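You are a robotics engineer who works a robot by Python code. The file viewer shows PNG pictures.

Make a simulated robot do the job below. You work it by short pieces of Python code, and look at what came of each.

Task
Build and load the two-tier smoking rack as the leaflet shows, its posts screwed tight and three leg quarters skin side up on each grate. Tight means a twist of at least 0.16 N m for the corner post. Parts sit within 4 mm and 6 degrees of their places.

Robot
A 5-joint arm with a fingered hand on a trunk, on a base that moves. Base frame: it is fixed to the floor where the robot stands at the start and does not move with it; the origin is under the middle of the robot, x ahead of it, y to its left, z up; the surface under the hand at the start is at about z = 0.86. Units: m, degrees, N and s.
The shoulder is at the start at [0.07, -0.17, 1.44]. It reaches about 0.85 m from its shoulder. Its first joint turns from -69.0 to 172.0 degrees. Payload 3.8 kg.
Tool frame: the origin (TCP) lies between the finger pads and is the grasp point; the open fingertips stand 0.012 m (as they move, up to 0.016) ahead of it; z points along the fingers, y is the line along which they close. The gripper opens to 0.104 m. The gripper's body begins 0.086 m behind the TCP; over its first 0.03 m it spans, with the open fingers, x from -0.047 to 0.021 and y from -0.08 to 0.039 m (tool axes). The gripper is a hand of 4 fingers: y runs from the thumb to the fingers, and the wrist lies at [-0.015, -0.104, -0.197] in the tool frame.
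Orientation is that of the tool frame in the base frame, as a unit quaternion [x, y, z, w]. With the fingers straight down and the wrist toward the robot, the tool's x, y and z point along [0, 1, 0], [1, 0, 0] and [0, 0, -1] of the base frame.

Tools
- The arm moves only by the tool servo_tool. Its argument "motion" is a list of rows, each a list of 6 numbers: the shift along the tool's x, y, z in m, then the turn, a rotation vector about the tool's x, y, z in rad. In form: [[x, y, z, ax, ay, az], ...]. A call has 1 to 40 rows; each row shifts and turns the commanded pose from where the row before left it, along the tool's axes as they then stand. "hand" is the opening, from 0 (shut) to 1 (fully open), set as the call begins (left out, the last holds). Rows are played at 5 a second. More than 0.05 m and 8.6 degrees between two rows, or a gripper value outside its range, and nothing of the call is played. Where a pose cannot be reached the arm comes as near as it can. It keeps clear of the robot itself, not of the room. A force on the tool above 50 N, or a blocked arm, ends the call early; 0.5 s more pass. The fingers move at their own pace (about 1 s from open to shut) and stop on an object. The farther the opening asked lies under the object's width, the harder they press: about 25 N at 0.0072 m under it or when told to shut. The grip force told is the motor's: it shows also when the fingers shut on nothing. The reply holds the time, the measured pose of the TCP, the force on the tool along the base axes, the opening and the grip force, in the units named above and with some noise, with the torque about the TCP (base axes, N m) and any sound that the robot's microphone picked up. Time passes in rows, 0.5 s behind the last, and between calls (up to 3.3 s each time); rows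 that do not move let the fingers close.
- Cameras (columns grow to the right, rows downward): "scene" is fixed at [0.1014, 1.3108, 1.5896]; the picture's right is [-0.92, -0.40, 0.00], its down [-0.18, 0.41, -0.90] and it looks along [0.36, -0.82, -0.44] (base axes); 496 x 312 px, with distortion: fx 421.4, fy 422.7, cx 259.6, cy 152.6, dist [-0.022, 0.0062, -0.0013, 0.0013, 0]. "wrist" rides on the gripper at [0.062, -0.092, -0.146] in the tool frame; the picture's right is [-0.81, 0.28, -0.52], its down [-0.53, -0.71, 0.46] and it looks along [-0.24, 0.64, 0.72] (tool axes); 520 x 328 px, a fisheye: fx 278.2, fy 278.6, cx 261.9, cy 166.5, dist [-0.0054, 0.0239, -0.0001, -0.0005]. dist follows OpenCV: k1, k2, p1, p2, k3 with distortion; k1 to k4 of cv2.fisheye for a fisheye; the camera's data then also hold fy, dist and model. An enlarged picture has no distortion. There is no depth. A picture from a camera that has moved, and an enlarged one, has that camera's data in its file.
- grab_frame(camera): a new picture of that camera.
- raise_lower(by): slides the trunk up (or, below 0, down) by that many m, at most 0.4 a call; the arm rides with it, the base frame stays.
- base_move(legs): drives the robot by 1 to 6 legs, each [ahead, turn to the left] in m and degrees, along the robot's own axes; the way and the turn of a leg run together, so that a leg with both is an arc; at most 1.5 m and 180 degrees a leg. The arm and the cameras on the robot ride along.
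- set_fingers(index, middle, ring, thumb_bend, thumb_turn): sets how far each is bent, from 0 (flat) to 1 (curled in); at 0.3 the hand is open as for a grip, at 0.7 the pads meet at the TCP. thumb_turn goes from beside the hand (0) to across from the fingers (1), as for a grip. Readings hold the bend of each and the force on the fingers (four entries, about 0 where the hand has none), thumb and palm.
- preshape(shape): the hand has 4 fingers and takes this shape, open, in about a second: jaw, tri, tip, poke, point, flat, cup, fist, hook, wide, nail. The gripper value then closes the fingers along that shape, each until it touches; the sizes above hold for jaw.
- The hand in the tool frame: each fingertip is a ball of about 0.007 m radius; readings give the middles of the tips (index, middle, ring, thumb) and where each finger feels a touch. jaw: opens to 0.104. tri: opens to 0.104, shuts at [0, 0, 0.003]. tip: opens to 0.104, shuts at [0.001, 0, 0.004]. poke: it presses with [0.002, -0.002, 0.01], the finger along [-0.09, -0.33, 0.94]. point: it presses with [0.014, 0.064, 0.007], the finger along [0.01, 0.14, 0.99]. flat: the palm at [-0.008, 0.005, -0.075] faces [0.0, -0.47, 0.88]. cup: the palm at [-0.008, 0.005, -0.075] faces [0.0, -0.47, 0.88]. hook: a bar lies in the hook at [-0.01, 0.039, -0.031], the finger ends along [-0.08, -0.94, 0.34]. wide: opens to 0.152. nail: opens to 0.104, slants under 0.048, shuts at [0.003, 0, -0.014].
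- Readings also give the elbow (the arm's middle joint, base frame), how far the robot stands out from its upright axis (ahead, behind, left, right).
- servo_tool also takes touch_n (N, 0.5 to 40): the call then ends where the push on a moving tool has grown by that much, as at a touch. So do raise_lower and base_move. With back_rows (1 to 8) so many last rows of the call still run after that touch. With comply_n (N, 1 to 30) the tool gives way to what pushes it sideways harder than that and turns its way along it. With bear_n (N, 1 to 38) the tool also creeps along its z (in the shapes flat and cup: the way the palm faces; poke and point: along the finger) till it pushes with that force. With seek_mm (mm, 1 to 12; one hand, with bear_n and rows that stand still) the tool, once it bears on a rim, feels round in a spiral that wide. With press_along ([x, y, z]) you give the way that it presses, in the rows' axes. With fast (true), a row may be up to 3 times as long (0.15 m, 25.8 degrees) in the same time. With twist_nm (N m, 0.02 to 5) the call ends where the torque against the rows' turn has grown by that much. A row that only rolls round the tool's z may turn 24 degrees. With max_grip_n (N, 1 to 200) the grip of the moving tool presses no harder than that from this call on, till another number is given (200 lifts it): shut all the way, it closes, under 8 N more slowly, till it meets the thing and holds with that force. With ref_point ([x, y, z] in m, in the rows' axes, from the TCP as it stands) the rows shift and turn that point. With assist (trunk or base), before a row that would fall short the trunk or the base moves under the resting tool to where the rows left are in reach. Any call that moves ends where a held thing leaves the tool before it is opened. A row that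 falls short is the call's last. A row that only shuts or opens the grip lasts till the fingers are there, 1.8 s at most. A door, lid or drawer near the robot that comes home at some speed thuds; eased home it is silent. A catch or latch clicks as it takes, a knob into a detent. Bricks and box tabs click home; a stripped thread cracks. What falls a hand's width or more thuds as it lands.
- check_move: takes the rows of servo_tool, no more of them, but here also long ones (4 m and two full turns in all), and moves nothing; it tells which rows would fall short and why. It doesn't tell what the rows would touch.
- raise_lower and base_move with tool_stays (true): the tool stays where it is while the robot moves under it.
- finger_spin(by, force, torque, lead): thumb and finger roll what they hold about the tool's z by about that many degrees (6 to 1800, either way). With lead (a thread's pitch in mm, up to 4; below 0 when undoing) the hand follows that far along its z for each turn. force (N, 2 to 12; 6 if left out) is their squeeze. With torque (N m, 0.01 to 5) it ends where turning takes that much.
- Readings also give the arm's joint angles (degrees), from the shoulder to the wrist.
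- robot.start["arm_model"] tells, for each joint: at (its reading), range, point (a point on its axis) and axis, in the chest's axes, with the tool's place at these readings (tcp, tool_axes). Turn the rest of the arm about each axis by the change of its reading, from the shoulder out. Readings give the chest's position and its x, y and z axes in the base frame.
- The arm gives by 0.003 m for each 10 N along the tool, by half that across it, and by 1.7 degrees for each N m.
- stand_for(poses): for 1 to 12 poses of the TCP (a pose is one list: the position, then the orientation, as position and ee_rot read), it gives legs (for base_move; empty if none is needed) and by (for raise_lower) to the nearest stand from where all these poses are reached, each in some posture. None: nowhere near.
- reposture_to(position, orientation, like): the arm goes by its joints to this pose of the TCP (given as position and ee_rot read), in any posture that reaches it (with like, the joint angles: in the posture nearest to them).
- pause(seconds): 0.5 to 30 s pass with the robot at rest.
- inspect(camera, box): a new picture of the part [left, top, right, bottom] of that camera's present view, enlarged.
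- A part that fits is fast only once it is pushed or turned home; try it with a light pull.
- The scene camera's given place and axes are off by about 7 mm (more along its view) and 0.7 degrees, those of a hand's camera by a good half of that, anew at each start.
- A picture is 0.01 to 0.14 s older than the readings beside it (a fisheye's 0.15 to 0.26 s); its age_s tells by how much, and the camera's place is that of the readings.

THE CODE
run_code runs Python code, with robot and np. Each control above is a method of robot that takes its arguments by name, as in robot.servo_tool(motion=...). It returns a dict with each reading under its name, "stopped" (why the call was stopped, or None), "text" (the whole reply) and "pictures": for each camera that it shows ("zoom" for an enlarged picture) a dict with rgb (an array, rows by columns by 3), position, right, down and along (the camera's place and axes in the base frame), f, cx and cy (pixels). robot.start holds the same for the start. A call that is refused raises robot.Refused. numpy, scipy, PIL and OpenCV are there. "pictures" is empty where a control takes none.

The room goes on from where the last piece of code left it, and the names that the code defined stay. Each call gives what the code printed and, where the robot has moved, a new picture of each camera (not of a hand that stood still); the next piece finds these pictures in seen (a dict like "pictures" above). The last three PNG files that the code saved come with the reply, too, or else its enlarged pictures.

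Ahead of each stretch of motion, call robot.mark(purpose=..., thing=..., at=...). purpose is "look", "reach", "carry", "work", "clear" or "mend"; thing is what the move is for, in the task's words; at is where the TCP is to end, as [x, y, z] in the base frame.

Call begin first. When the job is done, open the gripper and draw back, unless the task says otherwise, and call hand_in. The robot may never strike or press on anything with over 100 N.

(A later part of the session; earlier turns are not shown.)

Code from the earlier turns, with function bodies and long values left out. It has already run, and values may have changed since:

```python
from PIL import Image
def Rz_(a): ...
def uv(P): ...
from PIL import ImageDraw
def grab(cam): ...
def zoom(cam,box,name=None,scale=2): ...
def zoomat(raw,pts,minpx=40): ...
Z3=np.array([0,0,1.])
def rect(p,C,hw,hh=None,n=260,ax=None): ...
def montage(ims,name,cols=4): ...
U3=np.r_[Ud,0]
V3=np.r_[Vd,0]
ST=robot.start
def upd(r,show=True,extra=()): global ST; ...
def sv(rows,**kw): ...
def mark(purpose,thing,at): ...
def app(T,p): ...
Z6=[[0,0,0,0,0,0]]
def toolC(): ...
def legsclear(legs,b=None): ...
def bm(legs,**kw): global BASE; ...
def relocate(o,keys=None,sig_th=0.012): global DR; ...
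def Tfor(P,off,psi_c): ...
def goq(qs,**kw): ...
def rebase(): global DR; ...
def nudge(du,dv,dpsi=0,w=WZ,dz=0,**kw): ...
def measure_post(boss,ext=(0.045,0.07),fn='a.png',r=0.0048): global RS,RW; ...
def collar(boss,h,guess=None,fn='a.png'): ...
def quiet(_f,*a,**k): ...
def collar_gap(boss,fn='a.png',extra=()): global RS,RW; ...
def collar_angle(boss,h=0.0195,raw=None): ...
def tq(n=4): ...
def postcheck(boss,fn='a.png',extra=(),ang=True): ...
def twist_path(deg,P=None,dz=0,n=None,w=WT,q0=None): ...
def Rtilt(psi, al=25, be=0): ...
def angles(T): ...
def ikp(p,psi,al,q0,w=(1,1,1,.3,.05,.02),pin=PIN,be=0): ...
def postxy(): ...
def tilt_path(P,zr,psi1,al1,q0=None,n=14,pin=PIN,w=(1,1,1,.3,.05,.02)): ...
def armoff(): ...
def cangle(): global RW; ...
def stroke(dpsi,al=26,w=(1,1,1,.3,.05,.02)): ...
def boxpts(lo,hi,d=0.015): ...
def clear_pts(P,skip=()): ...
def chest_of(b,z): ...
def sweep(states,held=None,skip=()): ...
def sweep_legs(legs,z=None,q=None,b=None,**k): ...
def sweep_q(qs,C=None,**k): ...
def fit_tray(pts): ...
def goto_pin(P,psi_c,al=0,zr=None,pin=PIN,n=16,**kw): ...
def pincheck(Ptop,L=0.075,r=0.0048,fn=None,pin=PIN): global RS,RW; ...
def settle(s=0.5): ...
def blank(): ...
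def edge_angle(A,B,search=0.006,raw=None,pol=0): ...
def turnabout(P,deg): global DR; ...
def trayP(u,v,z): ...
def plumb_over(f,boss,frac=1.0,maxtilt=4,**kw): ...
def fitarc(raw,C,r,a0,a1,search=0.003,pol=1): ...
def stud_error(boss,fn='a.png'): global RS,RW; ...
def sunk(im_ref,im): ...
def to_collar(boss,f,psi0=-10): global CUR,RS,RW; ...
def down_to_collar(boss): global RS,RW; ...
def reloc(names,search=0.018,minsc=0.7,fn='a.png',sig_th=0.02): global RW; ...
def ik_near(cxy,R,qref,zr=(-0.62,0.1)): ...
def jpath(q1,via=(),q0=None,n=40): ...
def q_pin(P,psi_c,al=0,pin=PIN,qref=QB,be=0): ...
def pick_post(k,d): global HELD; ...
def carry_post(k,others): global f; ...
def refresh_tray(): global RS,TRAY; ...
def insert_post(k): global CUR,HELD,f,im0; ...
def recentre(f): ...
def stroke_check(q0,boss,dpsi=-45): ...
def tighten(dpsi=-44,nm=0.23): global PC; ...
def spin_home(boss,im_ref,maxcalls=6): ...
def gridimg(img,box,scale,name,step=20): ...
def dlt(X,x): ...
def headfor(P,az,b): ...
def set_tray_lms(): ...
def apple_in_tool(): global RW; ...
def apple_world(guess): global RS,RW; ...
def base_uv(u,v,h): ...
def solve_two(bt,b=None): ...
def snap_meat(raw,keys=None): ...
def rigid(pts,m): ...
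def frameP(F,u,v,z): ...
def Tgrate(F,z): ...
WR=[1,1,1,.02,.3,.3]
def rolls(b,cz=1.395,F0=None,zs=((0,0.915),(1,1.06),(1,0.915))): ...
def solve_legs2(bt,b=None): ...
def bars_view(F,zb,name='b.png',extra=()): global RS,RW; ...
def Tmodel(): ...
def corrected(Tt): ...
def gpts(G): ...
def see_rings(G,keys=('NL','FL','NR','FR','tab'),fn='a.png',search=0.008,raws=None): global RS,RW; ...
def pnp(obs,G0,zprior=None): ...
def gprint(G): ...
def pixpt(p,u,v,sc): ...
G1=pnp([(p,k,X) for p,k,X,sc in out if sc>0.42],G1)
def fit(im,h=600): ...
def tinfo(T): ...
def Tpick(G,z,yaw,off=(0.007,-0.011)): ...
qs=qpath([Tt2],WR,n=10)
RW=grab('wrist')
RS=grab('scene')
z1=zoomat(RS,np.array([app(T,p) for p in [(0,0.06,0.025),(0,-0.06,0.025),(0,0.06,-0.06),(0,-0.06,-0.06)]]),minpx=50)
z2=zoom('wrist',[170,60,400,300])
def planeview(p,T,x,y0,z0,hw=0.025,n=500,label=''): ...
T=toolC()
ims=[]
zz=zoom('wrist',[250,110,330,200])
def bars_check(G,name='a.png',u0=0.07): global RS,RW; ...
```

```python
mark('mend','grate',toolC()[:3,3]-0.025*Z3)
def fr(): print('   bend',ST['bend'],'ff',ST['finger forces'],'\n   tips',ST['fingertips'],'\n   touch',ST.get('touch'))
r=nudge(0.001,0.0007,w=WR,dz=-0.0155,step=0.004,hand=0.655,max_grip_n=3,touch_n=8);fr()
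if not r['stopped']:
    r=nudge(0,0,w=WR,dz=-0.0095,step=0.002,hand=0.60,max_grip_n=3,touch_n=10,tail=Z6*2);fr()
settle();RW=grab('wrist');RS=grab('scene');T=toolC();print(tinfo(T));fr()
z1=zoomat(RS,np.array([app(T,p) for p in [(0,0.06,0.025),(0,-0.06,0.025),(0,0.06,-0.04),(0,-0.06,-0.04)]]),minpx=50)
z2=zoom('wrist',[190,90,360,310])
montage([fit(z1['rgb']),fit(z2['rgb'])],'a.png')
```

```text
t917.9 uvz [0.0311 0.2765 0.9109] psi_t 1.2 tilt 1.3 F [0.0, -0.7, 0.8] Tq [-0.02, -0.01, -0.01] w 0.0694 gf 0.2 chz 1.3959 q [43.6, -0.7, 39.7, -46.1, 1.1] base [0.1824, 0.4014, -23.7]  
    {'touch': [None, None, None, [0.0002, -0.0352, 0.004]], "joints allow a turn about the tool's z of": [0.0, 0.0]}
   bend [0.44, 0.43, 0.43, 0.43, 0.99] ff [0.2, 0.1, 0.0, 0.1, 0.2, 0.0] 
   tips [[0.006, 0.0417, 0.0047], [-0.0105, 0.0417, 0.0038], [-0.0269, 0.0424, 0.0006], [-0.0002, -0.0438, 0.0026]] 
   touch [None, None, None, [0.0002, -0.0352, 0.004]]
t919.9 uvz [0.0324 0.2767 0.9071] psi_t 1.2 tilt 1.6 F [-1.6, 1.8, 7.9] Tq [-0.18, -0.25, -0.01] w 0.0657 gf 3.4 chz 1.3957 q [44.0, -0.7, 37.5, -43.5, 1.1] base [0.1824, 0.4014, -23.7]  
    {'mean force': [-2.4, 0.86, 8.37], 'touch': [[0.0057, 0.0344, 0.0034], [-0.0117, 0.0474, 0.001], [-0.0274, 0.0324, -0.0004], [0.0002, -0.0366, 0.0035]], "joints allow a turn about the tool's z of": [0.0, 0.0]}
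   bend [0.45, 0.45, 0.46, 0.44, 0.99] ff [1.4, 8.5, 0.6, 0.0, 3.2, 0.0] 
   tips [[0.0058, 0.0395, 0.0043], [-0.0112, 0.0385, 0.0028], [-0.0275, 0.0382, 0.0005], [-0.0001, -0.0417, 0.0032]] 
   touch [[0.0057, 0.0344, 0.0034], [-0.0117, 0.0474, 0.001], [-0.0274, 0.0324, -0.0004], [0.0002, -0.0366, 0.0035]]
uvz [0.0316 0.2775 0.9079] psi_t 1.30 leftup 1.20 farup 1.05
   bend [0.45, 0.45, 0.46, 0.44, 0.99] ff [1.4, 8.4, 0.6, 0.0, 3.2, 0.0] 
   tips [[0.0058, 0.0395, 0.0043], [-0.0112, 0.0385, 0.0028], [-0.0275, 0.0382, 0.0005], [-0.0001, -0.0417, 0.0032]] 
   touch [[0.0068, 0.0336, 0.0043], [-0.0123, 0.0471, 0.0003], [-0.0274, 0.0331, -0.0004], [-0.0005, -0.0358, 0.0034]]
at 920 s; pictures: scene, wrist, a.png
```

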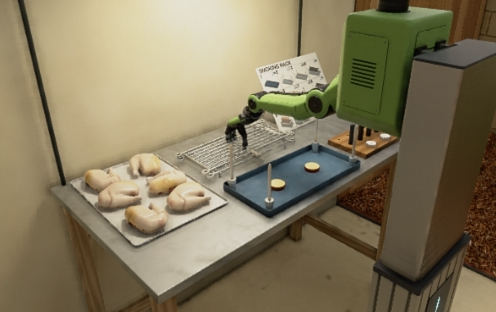

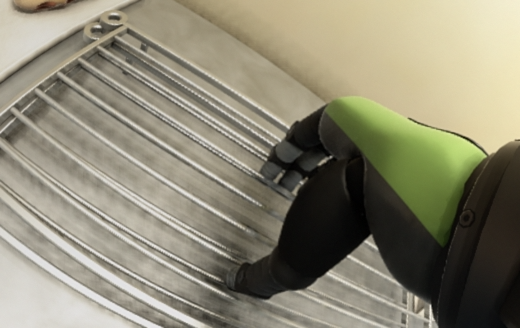

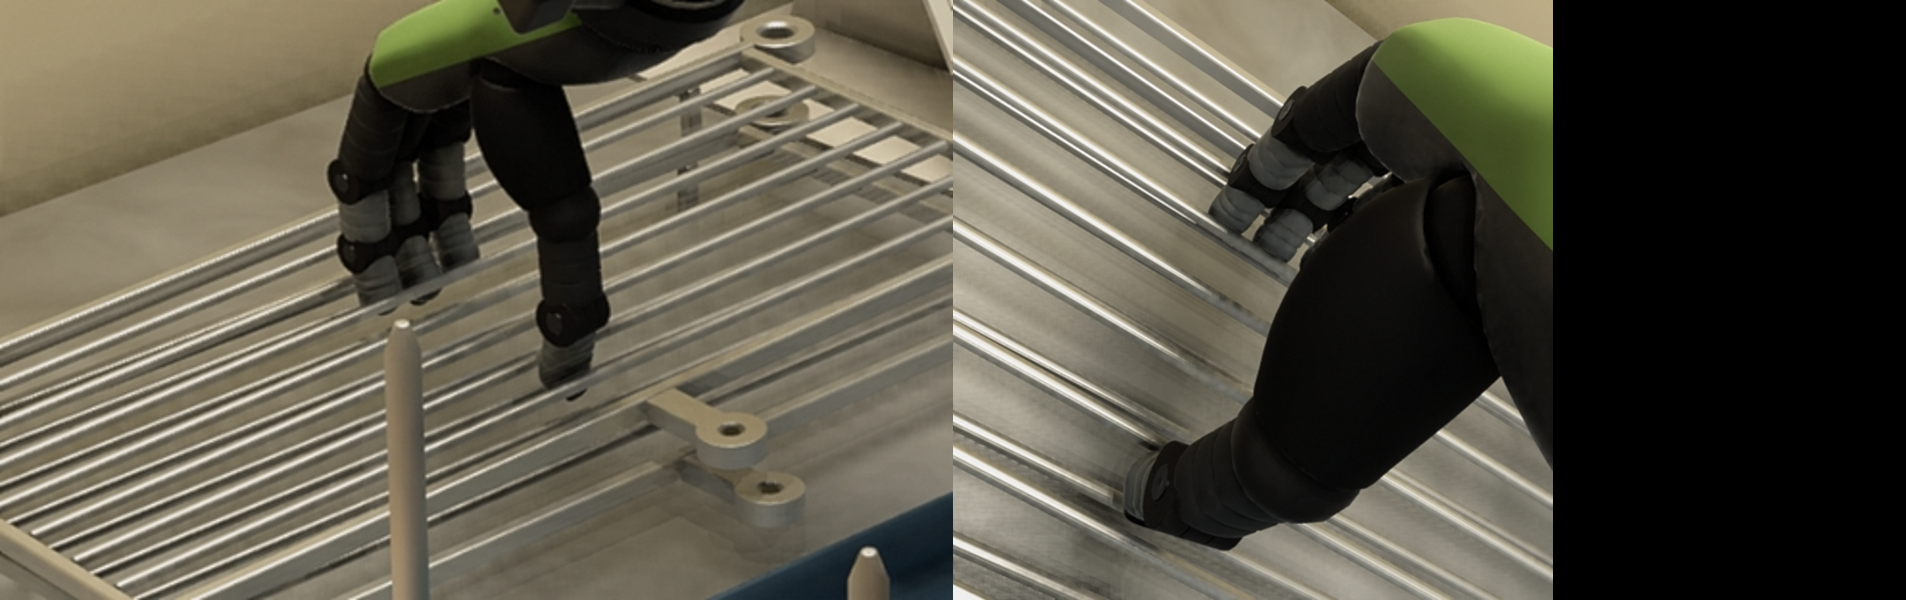

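```python
mark('mend','grate',toolC()[:3,3]-0.006*Z3)
r=nudge(0,0,w=WR,dz=0.006,step=0.003);fr()
r=nudge(0,-0.0005,w=WR,dz=0.010,step=0.004,hand=0.66);fr()
settle();RW=grab('wrist');RS=grab('scene');T=toolC();print(tinfo(T),ST['mean force']);fr()
z1=zoomat(RS,np.array([app(T,p) for p in [(0,0.06,0.025),(0,-0.06,0.025),(0,0.06,-0.04),(0,-0.06,-0.04)]]),minpx=50)
z2=zoom('wrist',[190,90,360,310])
montage([fit(z1['rgb']),fit(z2['rgb'])],'a.png')
```

```text
t921.4 uvz [0.0313 0.2772 0.9078] psi_t 1.2 tilt 1.2 F [0.5, 1.5, 1.6] Tq [-0.08, -0.12, 0.0] w 0.066 gf 3.5 chz 1.395 q [43.8, -0.7, 38.4, -44.8, 1.1] base [0.1825, 0.4014, -23.7]  
    {'touch': [[0.0057, 0.0336, 0.0035], [-0.0109, 0.0451, 0.002], [-0.0266, 0.0328, -0.0001], [0.0002, -0.0368, 0.0028]], "joints allow a turn about the tool's z of": [0.0, 0.0]}
   bend [0.45, 0.45, 0.46, 0.44, 0.99] ff [1.8, 5.0, 0.7, 0.0, 2.7, 0.0] 
   tips [[0.0058, 0.0395, 0.0043], [-0.0109, 0.0384, 0.0034], [-0.0275, 0.0382, 0.0005], [-0.0001, -0.0417, 0.0032]] 
   touch [[0.0057, 0.0336, 0.0035], [-0.0109, 0.0451, 0.002], [-0.0266, 0.0328, -0.0001], [0.0002, -0.0368, 0.0028]]
t922.8 uvz [0.0313 0.2772 0.9172] psi_t 1.2 tilt 1.3 F [-1.4, 0.0, -0.3] Tq [0.01, -0.02, 0.02] w 0.0679 gf 0.1 chz 1.3951 q [42.9, -0.8, 42.1, -47.9, 1.1] base [0.1824, 0.4014, -23.7]  
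    {"joints allow a turn about the tool's z of": [0.0, 0.0]}
   bend [0.44, 0.44, 0.44, 0.44, 0.99] ff [0.0, 0.0, 0.0, 0.2, 0.0, 0.1] 
   tips [[0.0062, 0.0419, 0.0039], [-0.0114, 0.0418, 0.004], [-0.0268, 0.0418, -0.0003], [0.0002, -0.0435, 0.0037]] 
   touch None
uvz [0.0315 0.2762 0.9173] psi_t 1.35 leftup 1.25 farup 0.11 [0.23, 0.08, -0.14]
   bend [0.44, 0.44, 0.44, 0.44, 0.99] ff [0.1, 0.0, 0.0, 0.1, 0.0, 0.1] 
   tips [[0.0062, 0.042, 0.0042], [-0.0114, 0.0418, 0.004], [-0.0268, 0.0418, -0.0003], [0.0002, -0.0435, 0.0037]] 
   touch None
at 923 s; pictures: scene, wrist, a.png
```

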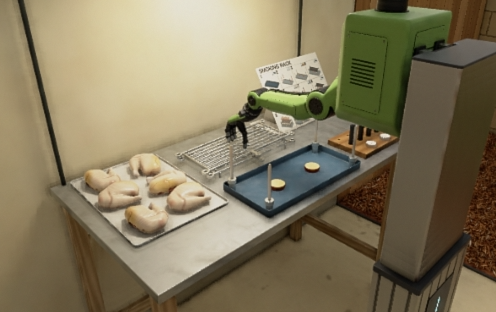

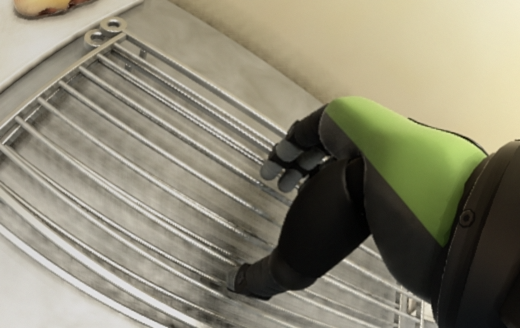

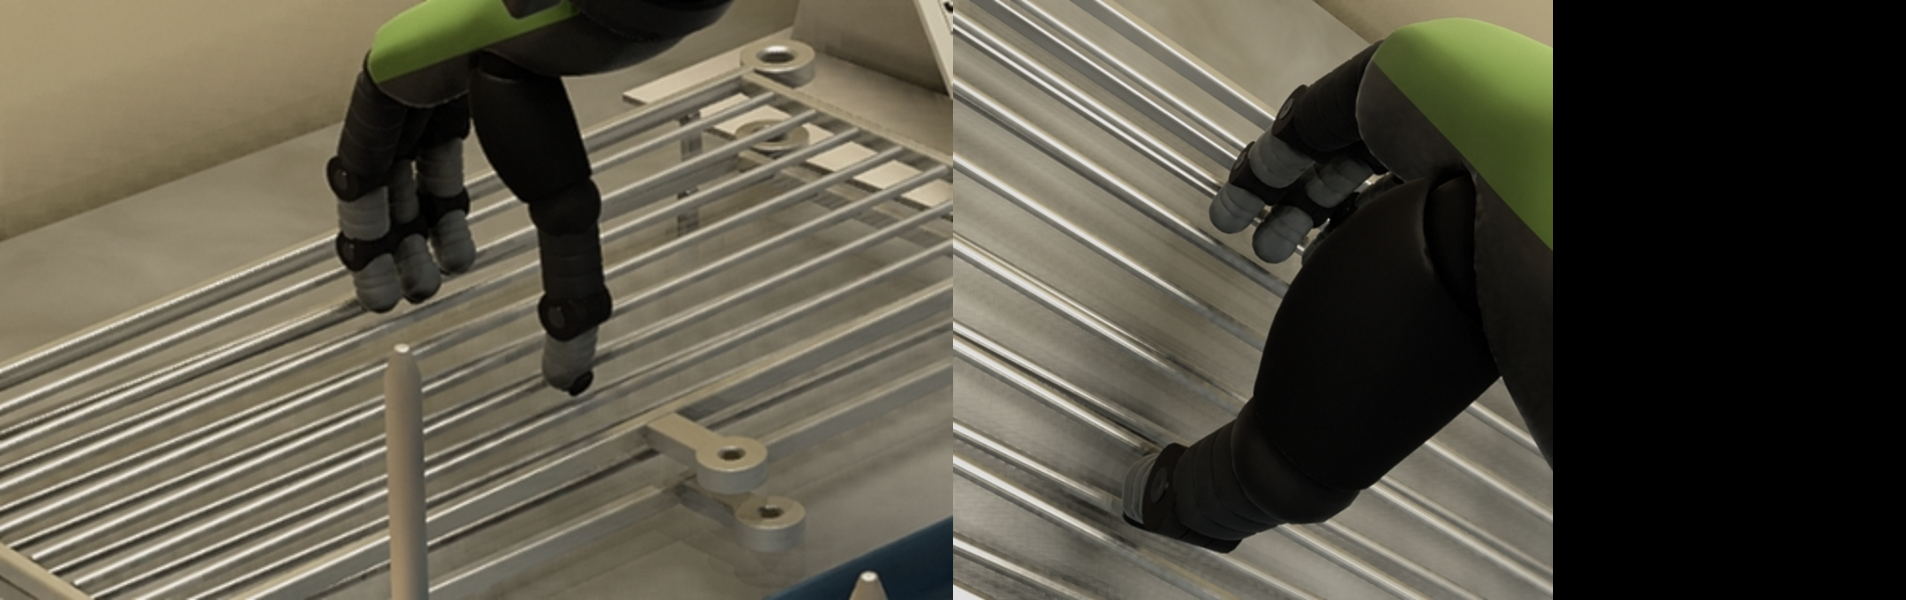

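```python
r=nudge(0,0,w=WR,dz=0.007,step=0.005)
r=upd(robot.set_fingers(middle=0.0));fr()
settle();RW=grab('wrist');RS=grab('scene');T=toolC();print(tinfo(T),ST['mean force']);fr()
def two(fn='a.png'):
    T=toolC()
    z1=zoomat(RS,np.array([app(T,p) for p in [(0,0.11,0.025),(0,-0.06,0.025),(0,0.06,-0.05),(0,-0.06,-0.05)]]),minpx=50)
    z2=zoom('wrist',[190,90,360,310])
    montage([fit(z1['rgb']),fit(z2['rgb'])],fn)
two()
```

```text
t923.9 uvz [0.0316 0.2767 0.9252] psi_t 1.3 tilt 1.4 F [0.2, 0.4, -0.8] Tq [-0.02, 0.02, 0.03] w 0.0674 gf 0.3 chz 1.3951 q [42.6, -0.8, 44.2, -49.6, 1.1] base [0.1824, 0.4014, -23.7]  
    {"joints allow a turn about the tool's z of": [0.0, 0.0]}
t925.2 uvz [0.0315 0.2765 0.9248] psi_t 1.1 tilt 1.3 F [0.4, -0.1, 0.1] Tq [0.01, -0.03, -0.01] w 0.0693 gf 0.1 chz 1.3951 q [42.7, -0.8, 44.1, -49.6, 1.1] base [0.1824, 0.4014, -23.7]  
    {'mean force': [0.22, 0.07, -0.26]}
   bend [0.44, 0.37, 0.44, 0.44, 0.99] ff [0.0, 0.1, 0.1, 0.1, 0.0, 0.0] 
   tips [[0.0062, 0.042, 0.0042], [-0.0105, 0.0499, 0.0039], [-0.0268, 0.0418, -0.0003], [0.0002, -0.0435, 0.0037]] 
   touch None
uvz [0.0322 0.2784 0.9249] psi_t 1.22 leftup 1.29 farup 0.10 [0.07, -0.31, -0.06]
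   bend [0.44, 0.33, 0.44, 0.44, 0.99] ff [0.0, 0.1, 0.1, 0.1, 0.0, 0.1] 
   tips [[0.0062, 0.042, 0.0042], [-0.01, 0.0556, 0.0032], [-0.0268, 0.0418, -0.0003], [0.0002, -0.0435, 0.0037]] 
   touch None
at 926 s; pictures: scene, wrist, a.png
```

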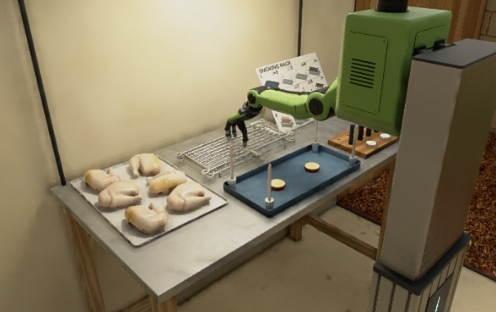

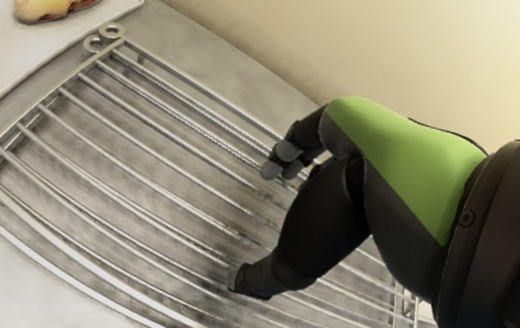

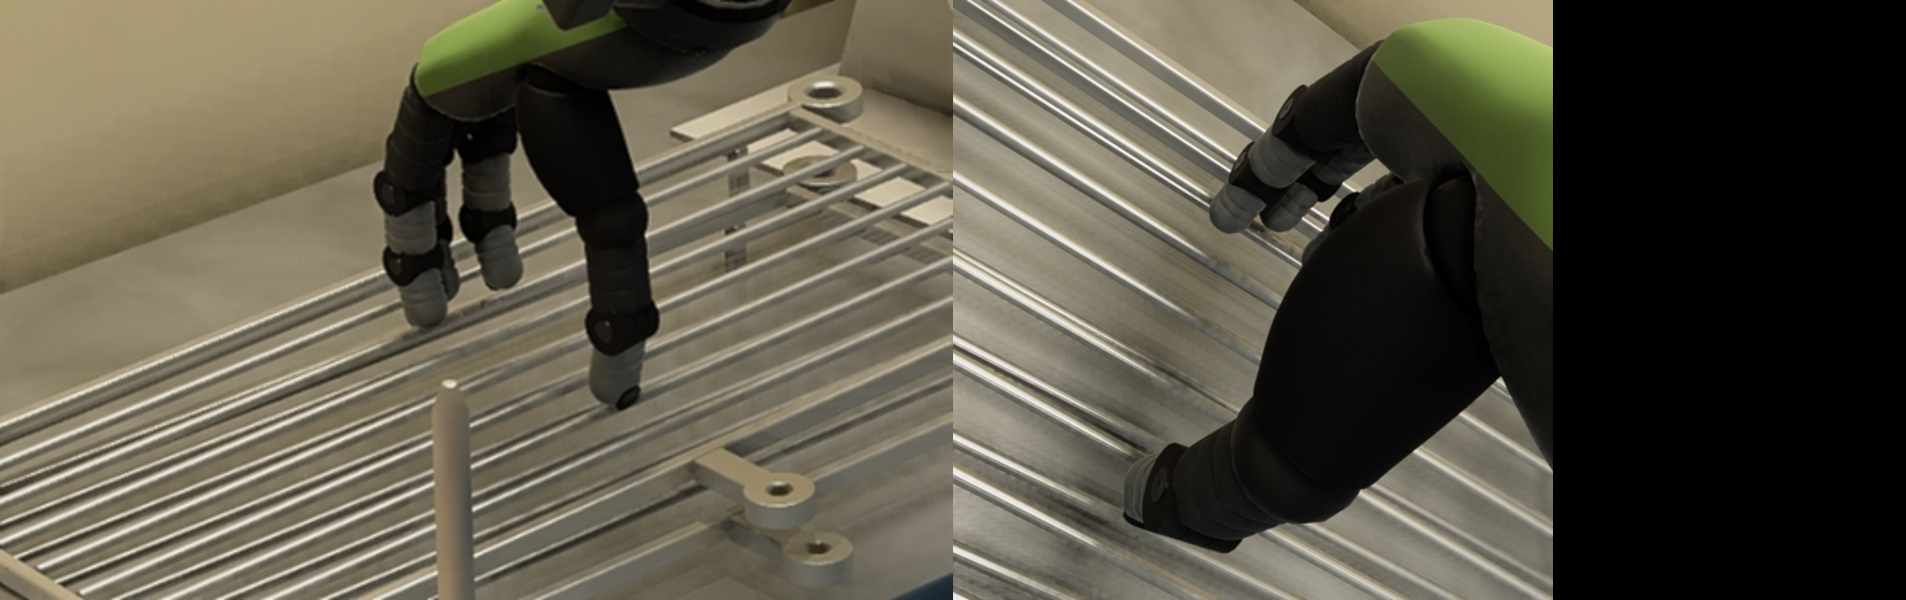

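```python
r=sv(Z6*3,max_grip_n=25);fr()
if ST['bend'][1]>0.05:
    r=upd(robot.set_fingers(middle=0.0));fr()
settle();RW=grab('wrist');RS=grab('scene');T=toolC();print(tinfo(T),ST['mean force']);fr()
two()
```

```text
t926.8 uvz [0.0315 0.2765 0.9248] psi_t 1.2 tilt 1.3 F [-0.2, -0.1, -0.1] Tq [0.03, 0.01, 0.01] w 0.0688 gf 0.1 chz 1.3951 q [42.6, -0.8, 44.1, -49.6, 1.1] base [0.1824, 0.4014, -23.7]  
    {'mean force': [-0.02, 0.05, 0.11], "joints allow a turn about the tool's z of": [0.0, 0.0]}
   bend [0.44, 0.11, 0.44, 0.45, 0.99] ff [0.1, 0.0, 0.1, 0.0, 0.1, 0.0] 
   tips [[0.0062, 0.042, 0.0042], [-0.0093, 0.0916, -0.0099], [-0.0268, 0.0418, -0.0003], [-0.0007, -0.0414, 0.0034]] 
   touch None
t927.8 uvz [0.0315 0.2765 0.9248] psi_t 1.2 tilt 1.3 F [-0.2, -0.6, 0.1] Tq [0.01, -0.01, 0.0] w 0.0688 gf 0.1 chz 1.3951 q [42.7, -0.8, 44.1, -49.6, 1.1] base [0.1824, 0.4014, -23.7]  
    {'mean force': [-0.21, 0.09, -0.07]}
   bend [0.44, 0.01, 0.44, 0.55, 0.98] ff [0.0, 0.1, 0.0, 0.1, 0.0, 0.0] 
   tips [[0.0062, 0.042, 0.0042], [-0.0099, 0.1049, -0.0178], [-0.0268, 0.0418, -0.0003], [-0.0007, -0.0414, 0.0034]] 
   touch None
uvz [0.0322 0.2784 0.9249] psi_t 1.22 leftup 1.29 farup 0.10 [0.17, -0.3, -0.26]
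   bend [0.44, 0.01, 0.44, 0.54, 0.98] ff [0.0, 0.1, 0.0, 0.0, 0.0, 0.0] 
   tips [[0.0062, 0.042, 0.0042], [-0.0095, 0.1056, -0.0197], [-0.0268, 0.0418, -0.0003], [-0.0007, -0.0414, 0.0034]] 
   touch None
at 928 s; pictures: scene, wrist, a.png
```

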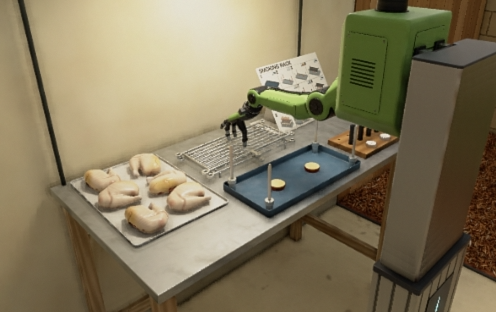

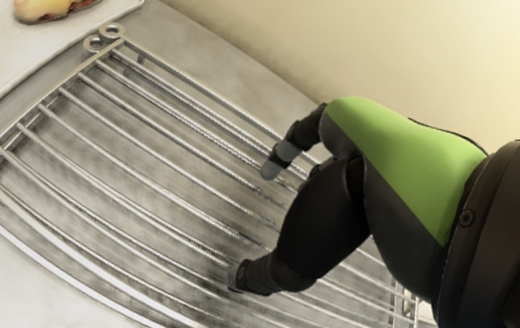

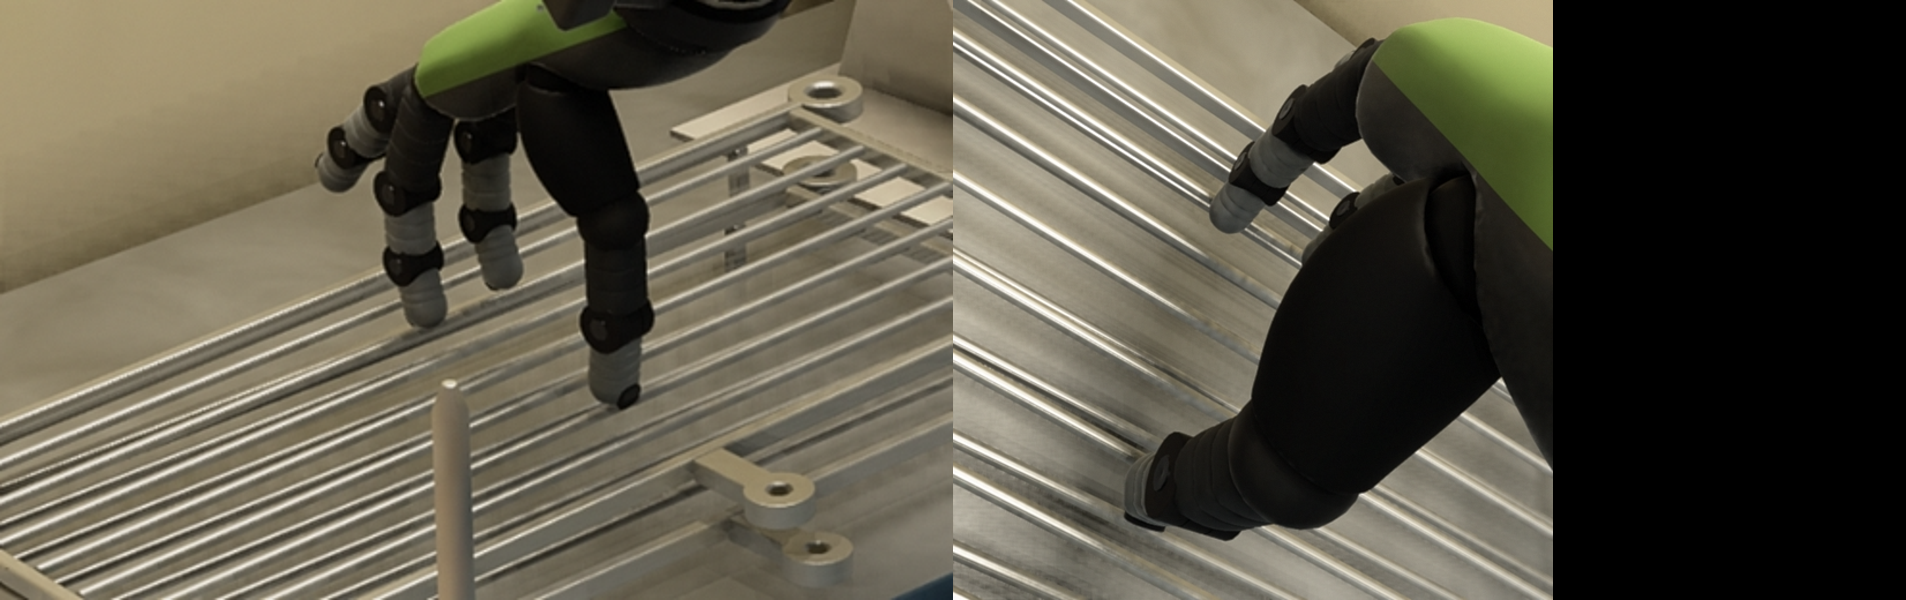

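```python
r=nudge(0,0.0,w=WR,dz=-0.0235,step=0.004,touch_n=7,tail=Z6*2);fr()
settle();RW=grab('wrist');RS=grab('scene');T=toolC();print(tinfo(T),ST['mean force']);fr()
two()
```

```text
t930.6 uvz [0.0308 0.2773 0.9018] psi_t 1.1 tilt 1.3 F [-1.8, 1.3, 2.2] Tq [-0.1, -0.08, -0.06] w 0.0692 gf 1.7 chz 1.3951 q [44.4, -0.7, 36.1, -43.1, 1.1] base [0.1824, 0.4014, -23.7]  
    {'mean force': [-2.02, 1.23, 2.48], 'touch': [None, None, [-0.0278, 0.0522, -0.0056], None], "joints allow a turn about the tool's z of": [0.0, 0.0]}
   bend [0.44, 0.01, 0.45, 0.53, 0.98] ff [0.0, 0.0, 3.1, 0.0, 0.1, 0.0] 
   tips [[0.0062, 0.042, 0.0042], [-0.0095, 0.1056, -0.0197], [-0.027, 0.0398, 0.0001], [-0.0003, -0.0431, 0.0034]] 
   touch [None, None, [-0.0278, 0.0522, -0.0056], None]
uvz [0.031  0.2779 0.9025] psi_t 1.33 leftup 1.23 farup 0.50 [-1.43, 0.94, 1.79]
   bend [0.44, 0.01, 0.45, 0.54, 0.98] ff [0.0, 0.1, 3.0, 0.1, 0.1, 0.0] 
   tips [[0.0062, 0.042, 0.0042], [-0.0095, 0.1056, -0.0197], [-0.027, 0.0398, 0.0001], [-0.0003, -0.0431, 0.0034]] 
   touch [None, None, [-0.0282, 0.0521, -0.0064], None]
at 931 s; pictures: scene, wrist, a.png
```

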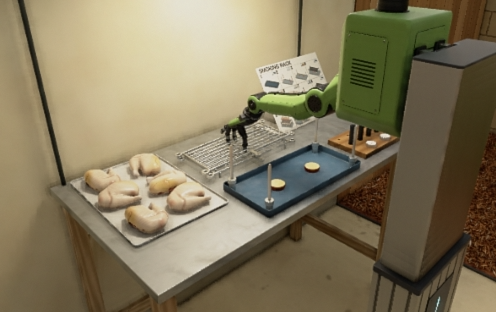

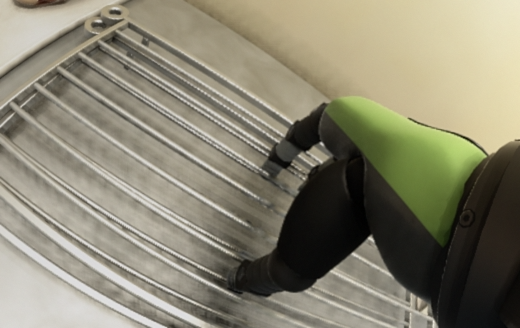

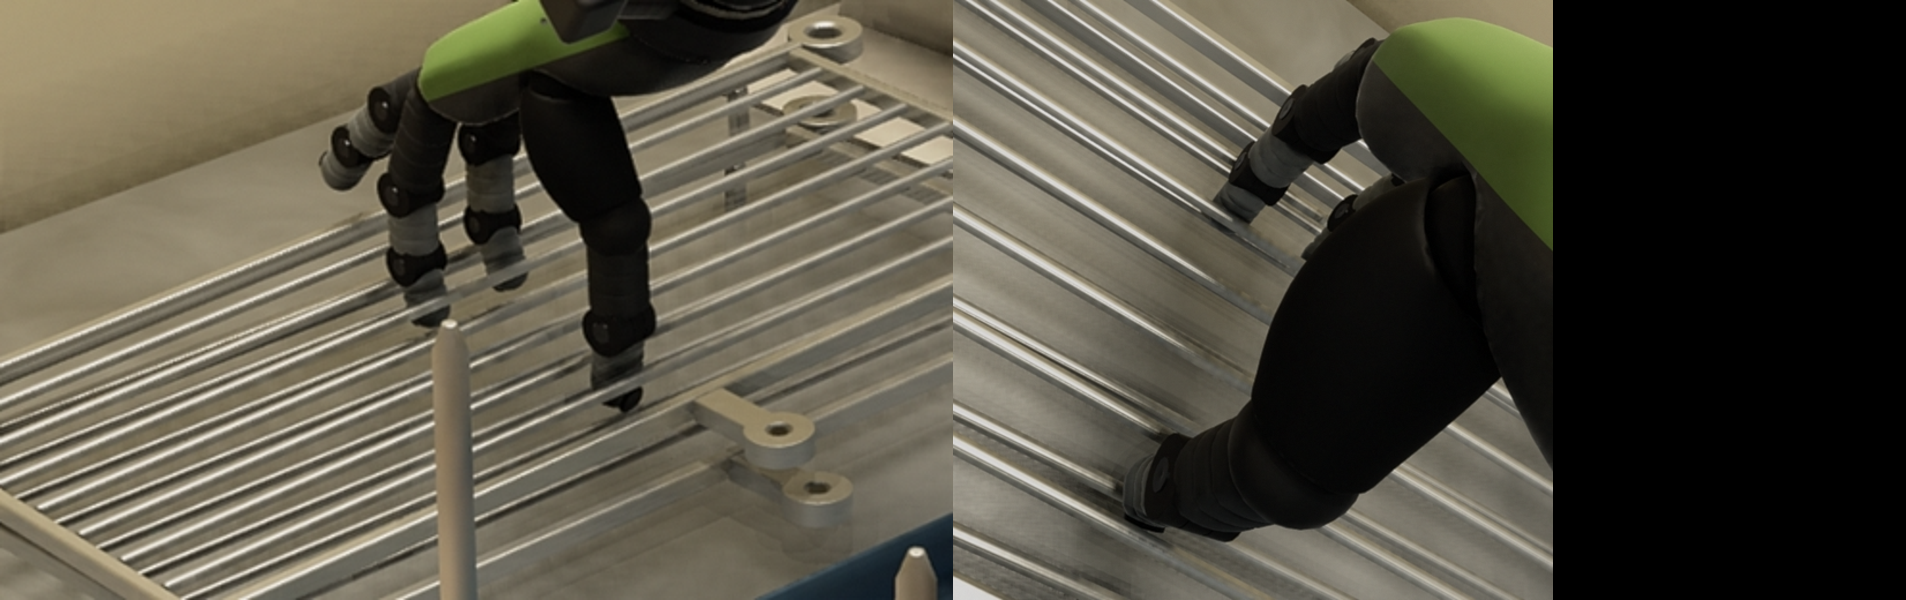

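```python
r=upd(robot.set_fingers(index=0.62,ring=0.62,thumb_bend=0.7));fr()
settle();RW=grab('wrist');RS=grab('scene');T=toolC();print(tinfo(T),ST['mean force'],ST['grasp_force']);fr()
two()
```

```text
t932.2 uvz [0.0308 0.2761 0.9007] psi_t 1.2 tilt 1.2 F [-2.4, -1.3, -0.2] Tq [0.08, 0.1, 0.04] w 0.0635 gf 13.1 chz 1.3963 q [44.7, -0.8, 35.6, -43.5, 1.1] base [0.1824, 0.4014, -23.7]  
    {'mean force': [-2.16, -0.28, 0.99], 'touch': [[0.009, 0.0359, -0.0017], None, [-0.028, 0.0352, -0.0042], [0.0004, -0.0343, -0.0023]]}
   bend [0.45, 0.01, 0.47, 0.34, 0.98] ff [7.6, 0.0, 4.7, 0.0, 14.3, 0.0] 
   tips [[0.0082, 0.0393, 0.0046], [-0.0095, 0.1056, -0.0197], [-0.0283, 0.0369, 0.0006], [0.0017, -0.0388, 0.0056]] 
   touch [[0.009, 0.0359, -0.0017], None, [-0.028, 0.0352, -0.0042], [0.0004, -0.0343, -0.0023]]
uvz [0.032  0.2765 0.9019] psi_t 1.37 leftup 1.31 farup -0.15 [-2.78, -1.88, 0.78] 13.6
   bend [0.45, 0.01, 0.47, 0.34, 0.98] ff [7.7, 0.1, 4.7, 0.0, 14.5, 0.0] 
   tips [[0.0082, 0.0393, 0.0046], [-0.0095, 0.1056, -0.0197], [-0.0283, 0.0369, 0.0006], [0.0017, -0.0388, 0.0056]] 
   touch [[0.0097, 0.0362, -0.0007], None, [-0.0287, 0.0346, -0.0041], [0.0006, -0.0339, -0.0028]]
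at 933 s; pictures: scene, wrist, a.png
```

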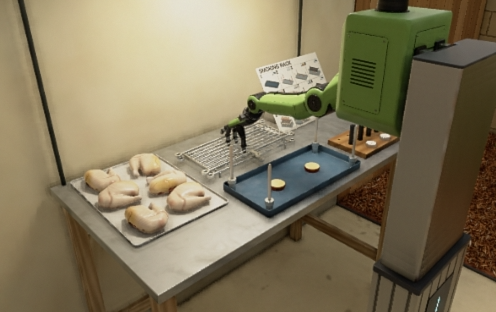

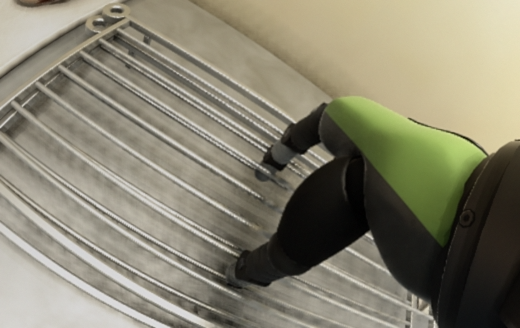

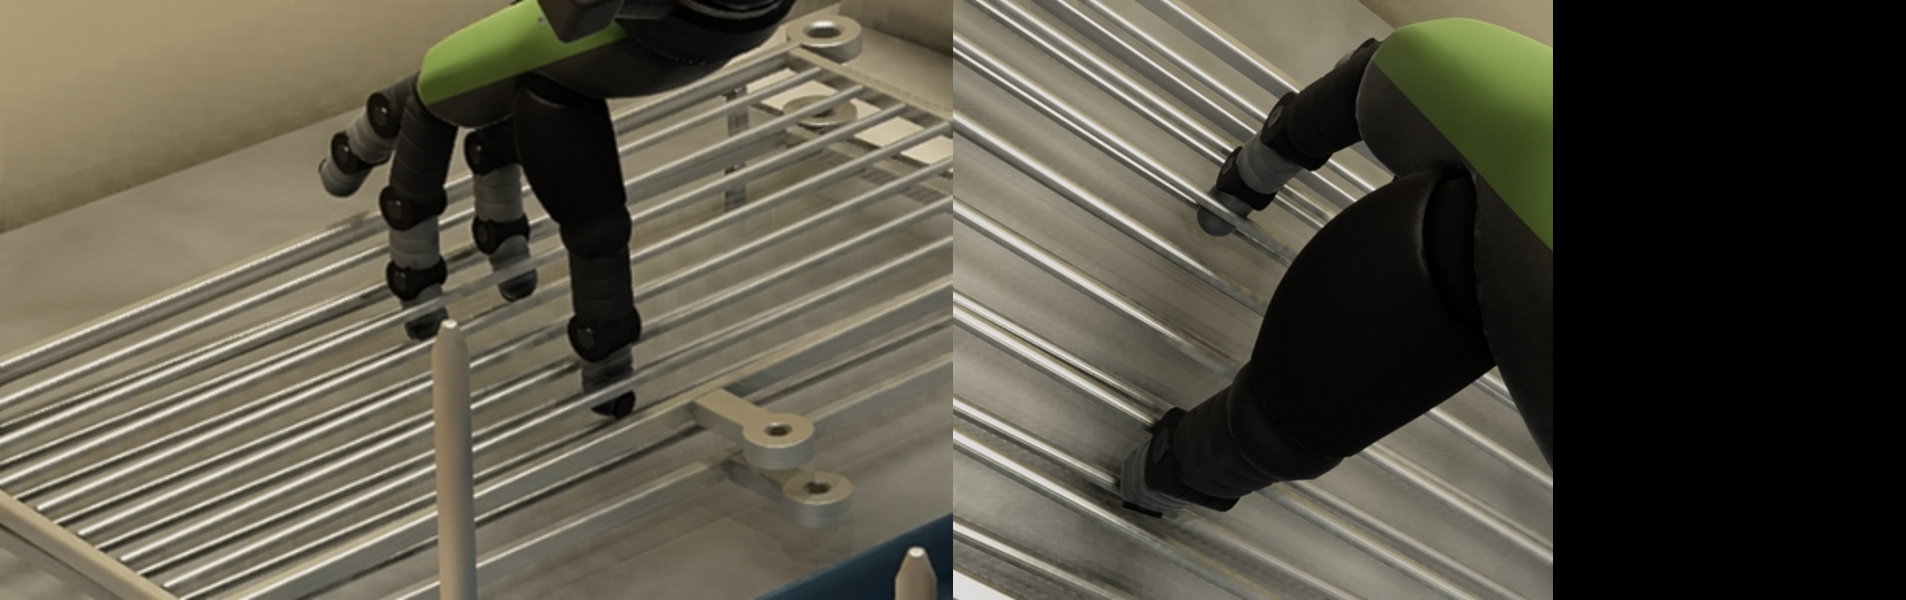

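```python
mark('carry','grate',toolC()[:3,3]+0.008*Z3)
r=nudge(0,0.0,w=WR,dz=0.008,step=0.002,tail=Z6*2);fr()
for i in range(2):
    settle();print(ST['mean force'],ST['wrist_torque'],ST['finger forces'],ST.get('touch'))
RW=grab('wrist');RS=grab('scene');T=toolC();print(tinfo(T))
two()
```

```text
t934.4 uvz [0.0336 0.277  0.9042] psi_t 1.3 tilt 1.2 F [-0.5, 1.2, -8.4] Tq [0.08, 0.03, 0.12] w 0.0641 gf 14.2 chz 1.3966 q [43.8, -0.9, 38.3, -45.2, 1.1] base [0.1824, 0.4014, -23.7]  
    {'mean force': [-0.59, 0.49, -9.42], 'touch': [[0.0095, 0.0366, 0.0007], None, [-0.0278, 0.0351, -0.0035], [0.0013, -0.034, -0.0011]], "joints allow a turn about the tool's z of": [0.0, 0.0]}
   bend [0.44, 0.01, 0.47, 0.33, 0.98] ff [8.2, 0.0, 6.3, 0.0, 14.1, 0.1] 
   tips [[0.0082, 0.0393, 0.0046], [-0.0095, 0.1056, -0.0197], [-0.0284, 0.0375, 0.0006], [0.0017, -0.0388, 0.0056]] 
   touch [[0.0095, 0.0366, 0.0007], None, [-0.0278, 0.0351, -0.0035], [0.0013, -0.034, -0.0011]]
[-0.87, 0.88, -8.95] [0.07, 0.04, 0.1] [8.0, 0.1, 6.3, 0.0, 14.1, 0.0] [[0.0092, 0.036, 0.0011], None, [-0.0272, 0.0355, -0.0028], [0.0012, -0.0336, -0.001]]
[-0.66, 0.69, -8.75] [0.09, 0.07, 0.14] [8.1, 0.1, 6.3, 0.0, 14.1, 0.0] [[0.0083, 0.0362, 0.0003], None, [-0.028, 0.0348, -0.0025], [0.0009, -0.0341, -0.0008]]
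uvz [0.033  0.277  0.9057] psi_t 1.45 leftup 1.29 farup -0.01
at 935 s; pictures: scene, wrist, a.png
```

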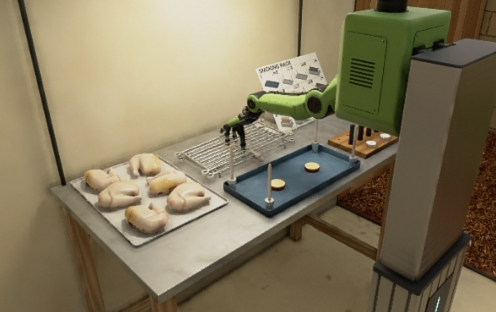

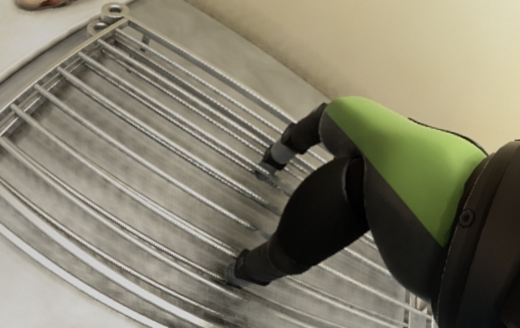

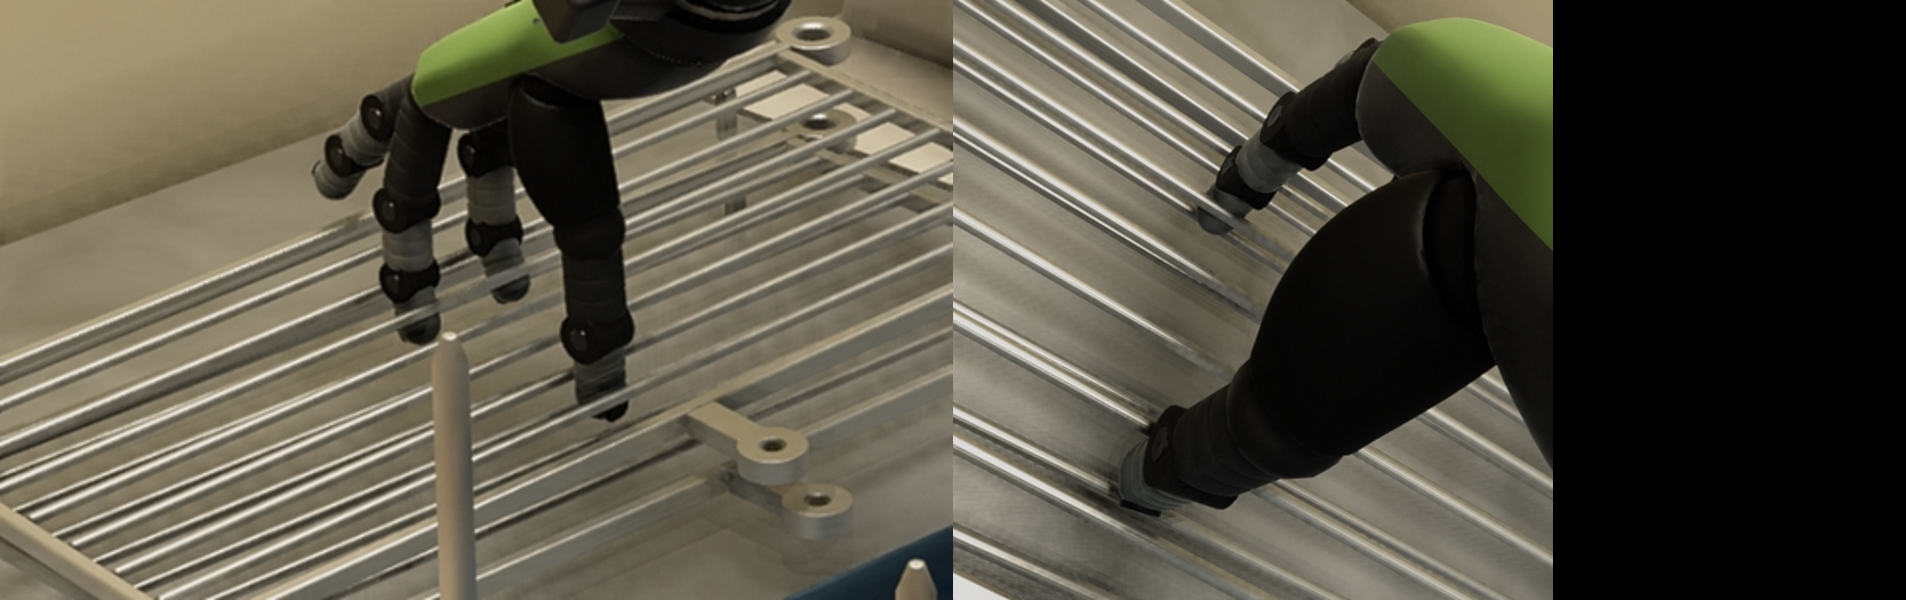

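```python
Gg=G1.copy();Gg[:3,:3]=Rz_(np.radians(1.8))@G1[:3,:3];Gg[:3,3]+=0.002*U3+0.002*Z3
o=see_rings(Gg,search=0.008)
Gn=pnp([(p,k,X) for p,k,X,sc in o if sc>0.6],Gg)
```

```text
scene NL [5.3 3.1] 0.54
   scene FL [-6.2  1.9] 0.37
   scene NR [ 6.8 -7.1] 0.44
   scene FR [-6.4  0.9] 0.41
   scene tab [ 8.6 -3.2] 0.31
   wrist FL [-8.3  1. ] 0.4
   wrist FR [-1.5 -7.9] 0.22
Traceback (most recent call last):
  File "code157", line 3, in <module>
    Gn=pnp([(p,k,X) for p,k,X,sc in o if sc>0.6],Gg)
  File "code138", line 11, in pnp
    s=least_squares(f,np.zeros(6),x_scale=1e-3,loss='soft_l1');sd=np.sqrt(np.diag(np.linalg.pinv(s.jac.T@s.jac)));Gn=G(s.x);gprint(Gn);print('   rms mm %.2f'%(0.3*np.sqrt(np.mean(s.fun**2))),'sd mm',np.round(sd[:3]*1e3,1));return Gn
  File "code138", line 10, in f
    return np.concatenate(r)
           ~~~~~~~~~~~~~~^^^
ValueError: need at least one array to concatenate
at 935 s; pictures: a.png
```

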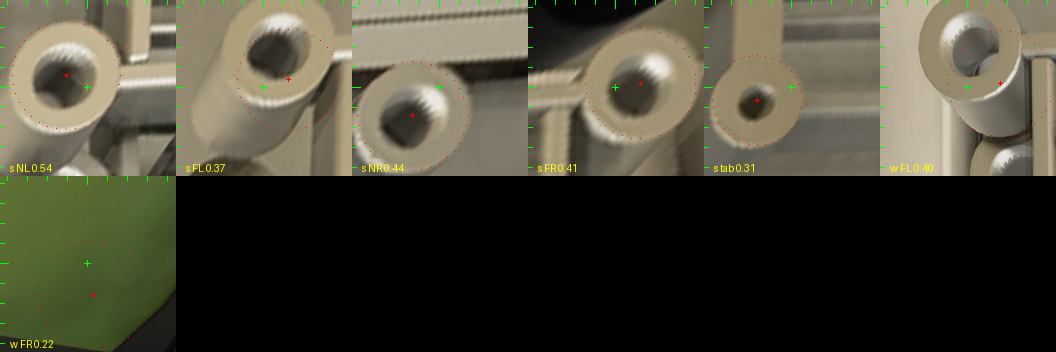

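```python
P=gpts(Gg)
def ob(raw,k,du,dv,P=None): return (raw,k,(P or globals()['P'])[k]+1e-3*(du*U3+dv*V3))
obs=[ob(RS,'NL',5.3,2.8),ob(RS,'FL',-4.4,10.6),ob(RS,'NR',6.8,-7.1),ob(RS,'FR',-6.4,0.9),ob(RS,'tab',8.6,-3.2),ob(RW,'FL',-0.6,9.9)]
Gn=pnp(obs,Gg);gprint(G1)
print({k:np.round(np.r_[uv(v[:2]),v[2]],4) for k,v in gpts(Gn).items()})
print({k:np.round(np.r_[uv(v[:2]),v[2]],4) for k,v in gpts(G1).items()})
za=zoomat(RS,np.array([P['NL']+0.03*U3-0.03*Z3,P['FL']+0.03*U3,P['NL']-0.06*U3-0.04*Z3]))
zb=zoomat(RS,np.array([P['NR']-0.02*U3-0.03*Z3,P['FR']+0.03*U3+0.01*Z3,P['NR']+0.06*U3-0.06*Z3]))
montage([fit(za['rgb'],500),fit(zb['rgb'],500)],'a.png')
```

```text
centre [0.026  0.289  0.9105] yaw -0.57 left up -2.95 far up 1.42
   rms mm 0.16 sd mm [0.3 0.5 0.3]
   centre [0.0242 0.2866 0.909 ] yaw -0.96 left up -2.87 far up -0.19
{'NL': array([0.2366, 0.2034, 0.8975]), 'FL': array([0.2348, 0.3794, 0.9019]), 'FR': array([-0.1846,  0.3746,  0.9235]), 'NR': array([-0.1828,  0.1987,  0.9191]), 'tab': array([0.0273, 0.1641, 0.9074])}
{'NL': array([0.2354, 0.2021, 0.8988]), 'FL': array([0.2325, 0.3781, 0.8982]), 'FR': array([-0.1869,  0.3711,  0.9193]), 'NR': array([-0.184 ,  0.1952,  0.9198]), 'tab': array([0.0263, 0.1616, 0.9094])}
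at 935 s; pictures: a.png
```

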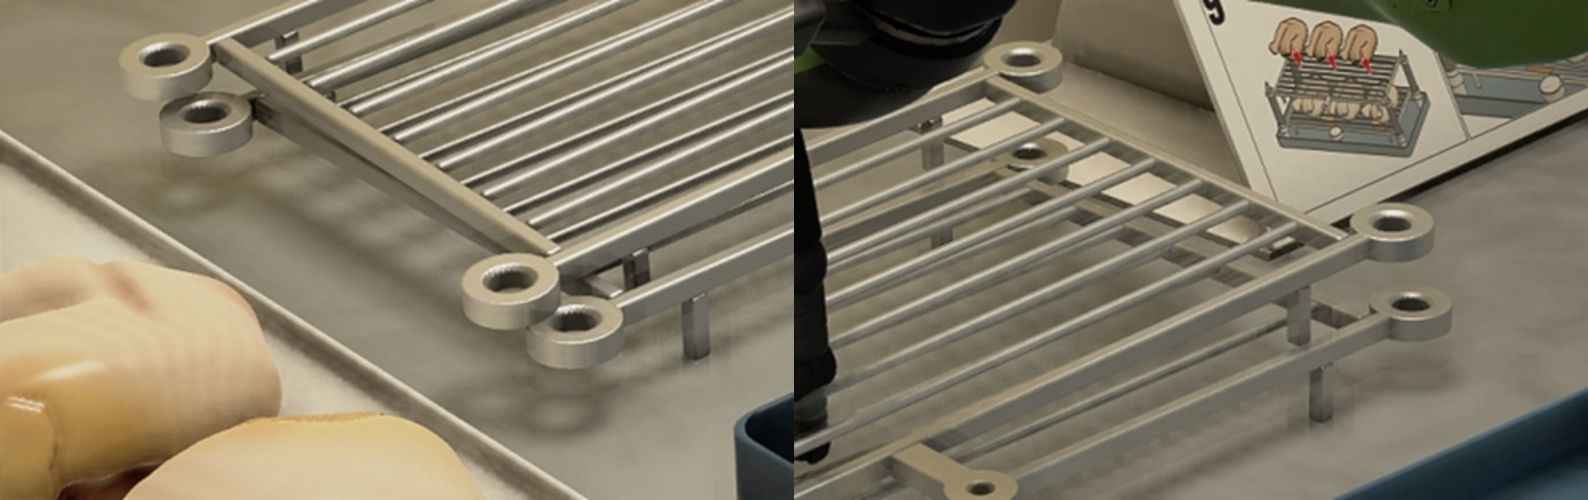

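```python
def snapw(): return zoom('wrist',[190,120,330,310])
W0=snapw()
r=nudge(0,0.0,w=WR,dz=0.006,step=0.002,tail=Z6*2);fr()
Ws=[W0]
for i in range(3):
    settle(1.0);Ws.append(snapw());print(ST['clock'],ST['mean force'],ST['wrist_torque'],ST['finger forces'],ST.get('touch'))
RW=grab('wrist');RS=grab('scene');T=toolC();print(tinfo(T))
montage([fit(w['rgb'],500) for w in Ws],'a.png')
print(W0['rgb'].shape,W0['f'])
```

```text
t937.6 uvz [0.0332 0.2762 0.9145] psi_t 1.2 tilt 1.2 F [-0.7, 1.1, -8.0] Tq [0.16, 0.14, 0.06] w 0.0639 gf 16.4 chz 1.3967 q [43.0, -0.8, 41.8, -48.0, 1.1] base [0.1824, 0.4014, -23.7]  
    {'mean force': [-0.41, 0.4, -8.25], 'touch': [[0.0089, 0.0363, 0.0002], None, [-0.0276, 0.0351, -0.0002], [0.0013, -0.0342, 0.0054]], "joints allow a turn about the tool's z of": [0.0, 0.0]}
   bend [0.44, 0.0, 0.46, 0.33, 0.98] ff [8.2, 0.1, 12.2, 0.0, 11.9, 0.0] 
   tips [[0.0082, 0.0393, 0.0046], [-0.0095, 0.1056, -0.0197], [-0.0284, 0.0375, 0.0006], [0.0017, -0.0388, 0.0056]] 
   touch [[0.0089, 0.0363, 0.0002], None, [-0.0276, 0.0351, -0.0002], [0.0013, -0.0342, 0.0054]]
938.6 [-0.25, 0.31, -7.9] [0.16, 0.14, 0.1] [8.3, 0.0, 12.3, 0.0, 12.0, 0.1] [[0.0091, 0.0358, -0.0002], None, [-0.028, 0.0353, -0.0011], [0.0012, -0.034, 0.0061]]
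939.6 [-0.33, 0.41, -8.07] [0.21, 0.12, 0.05] [8.3, 0.1, 12.4, 0.0, 12.1, 0.0] [[0.0093, 0.0364, 0.0002], None, [-0.0284, 0.0341, 0.0], [0.0011, -0.0339, 0.0058]]
940.6 [0.08, 0.17, -8.1] [0.14, 0.16, 0.06] [8.3, 0.0, 12.3, 0.0, 12.0, 0.0] [[0.0087, 0.0358, 0.0006], None, [-0.0279, 0.035, -0.0006], [0.0011, -0.0345, 0.0065]]
uvz [0.032  0.2769 0.9155] psi_t 1.30 leftup 1.36 farup -0.35
(520, 520, 3) 690.7
at 941 s; pictures: scene, wrist, a.png
```

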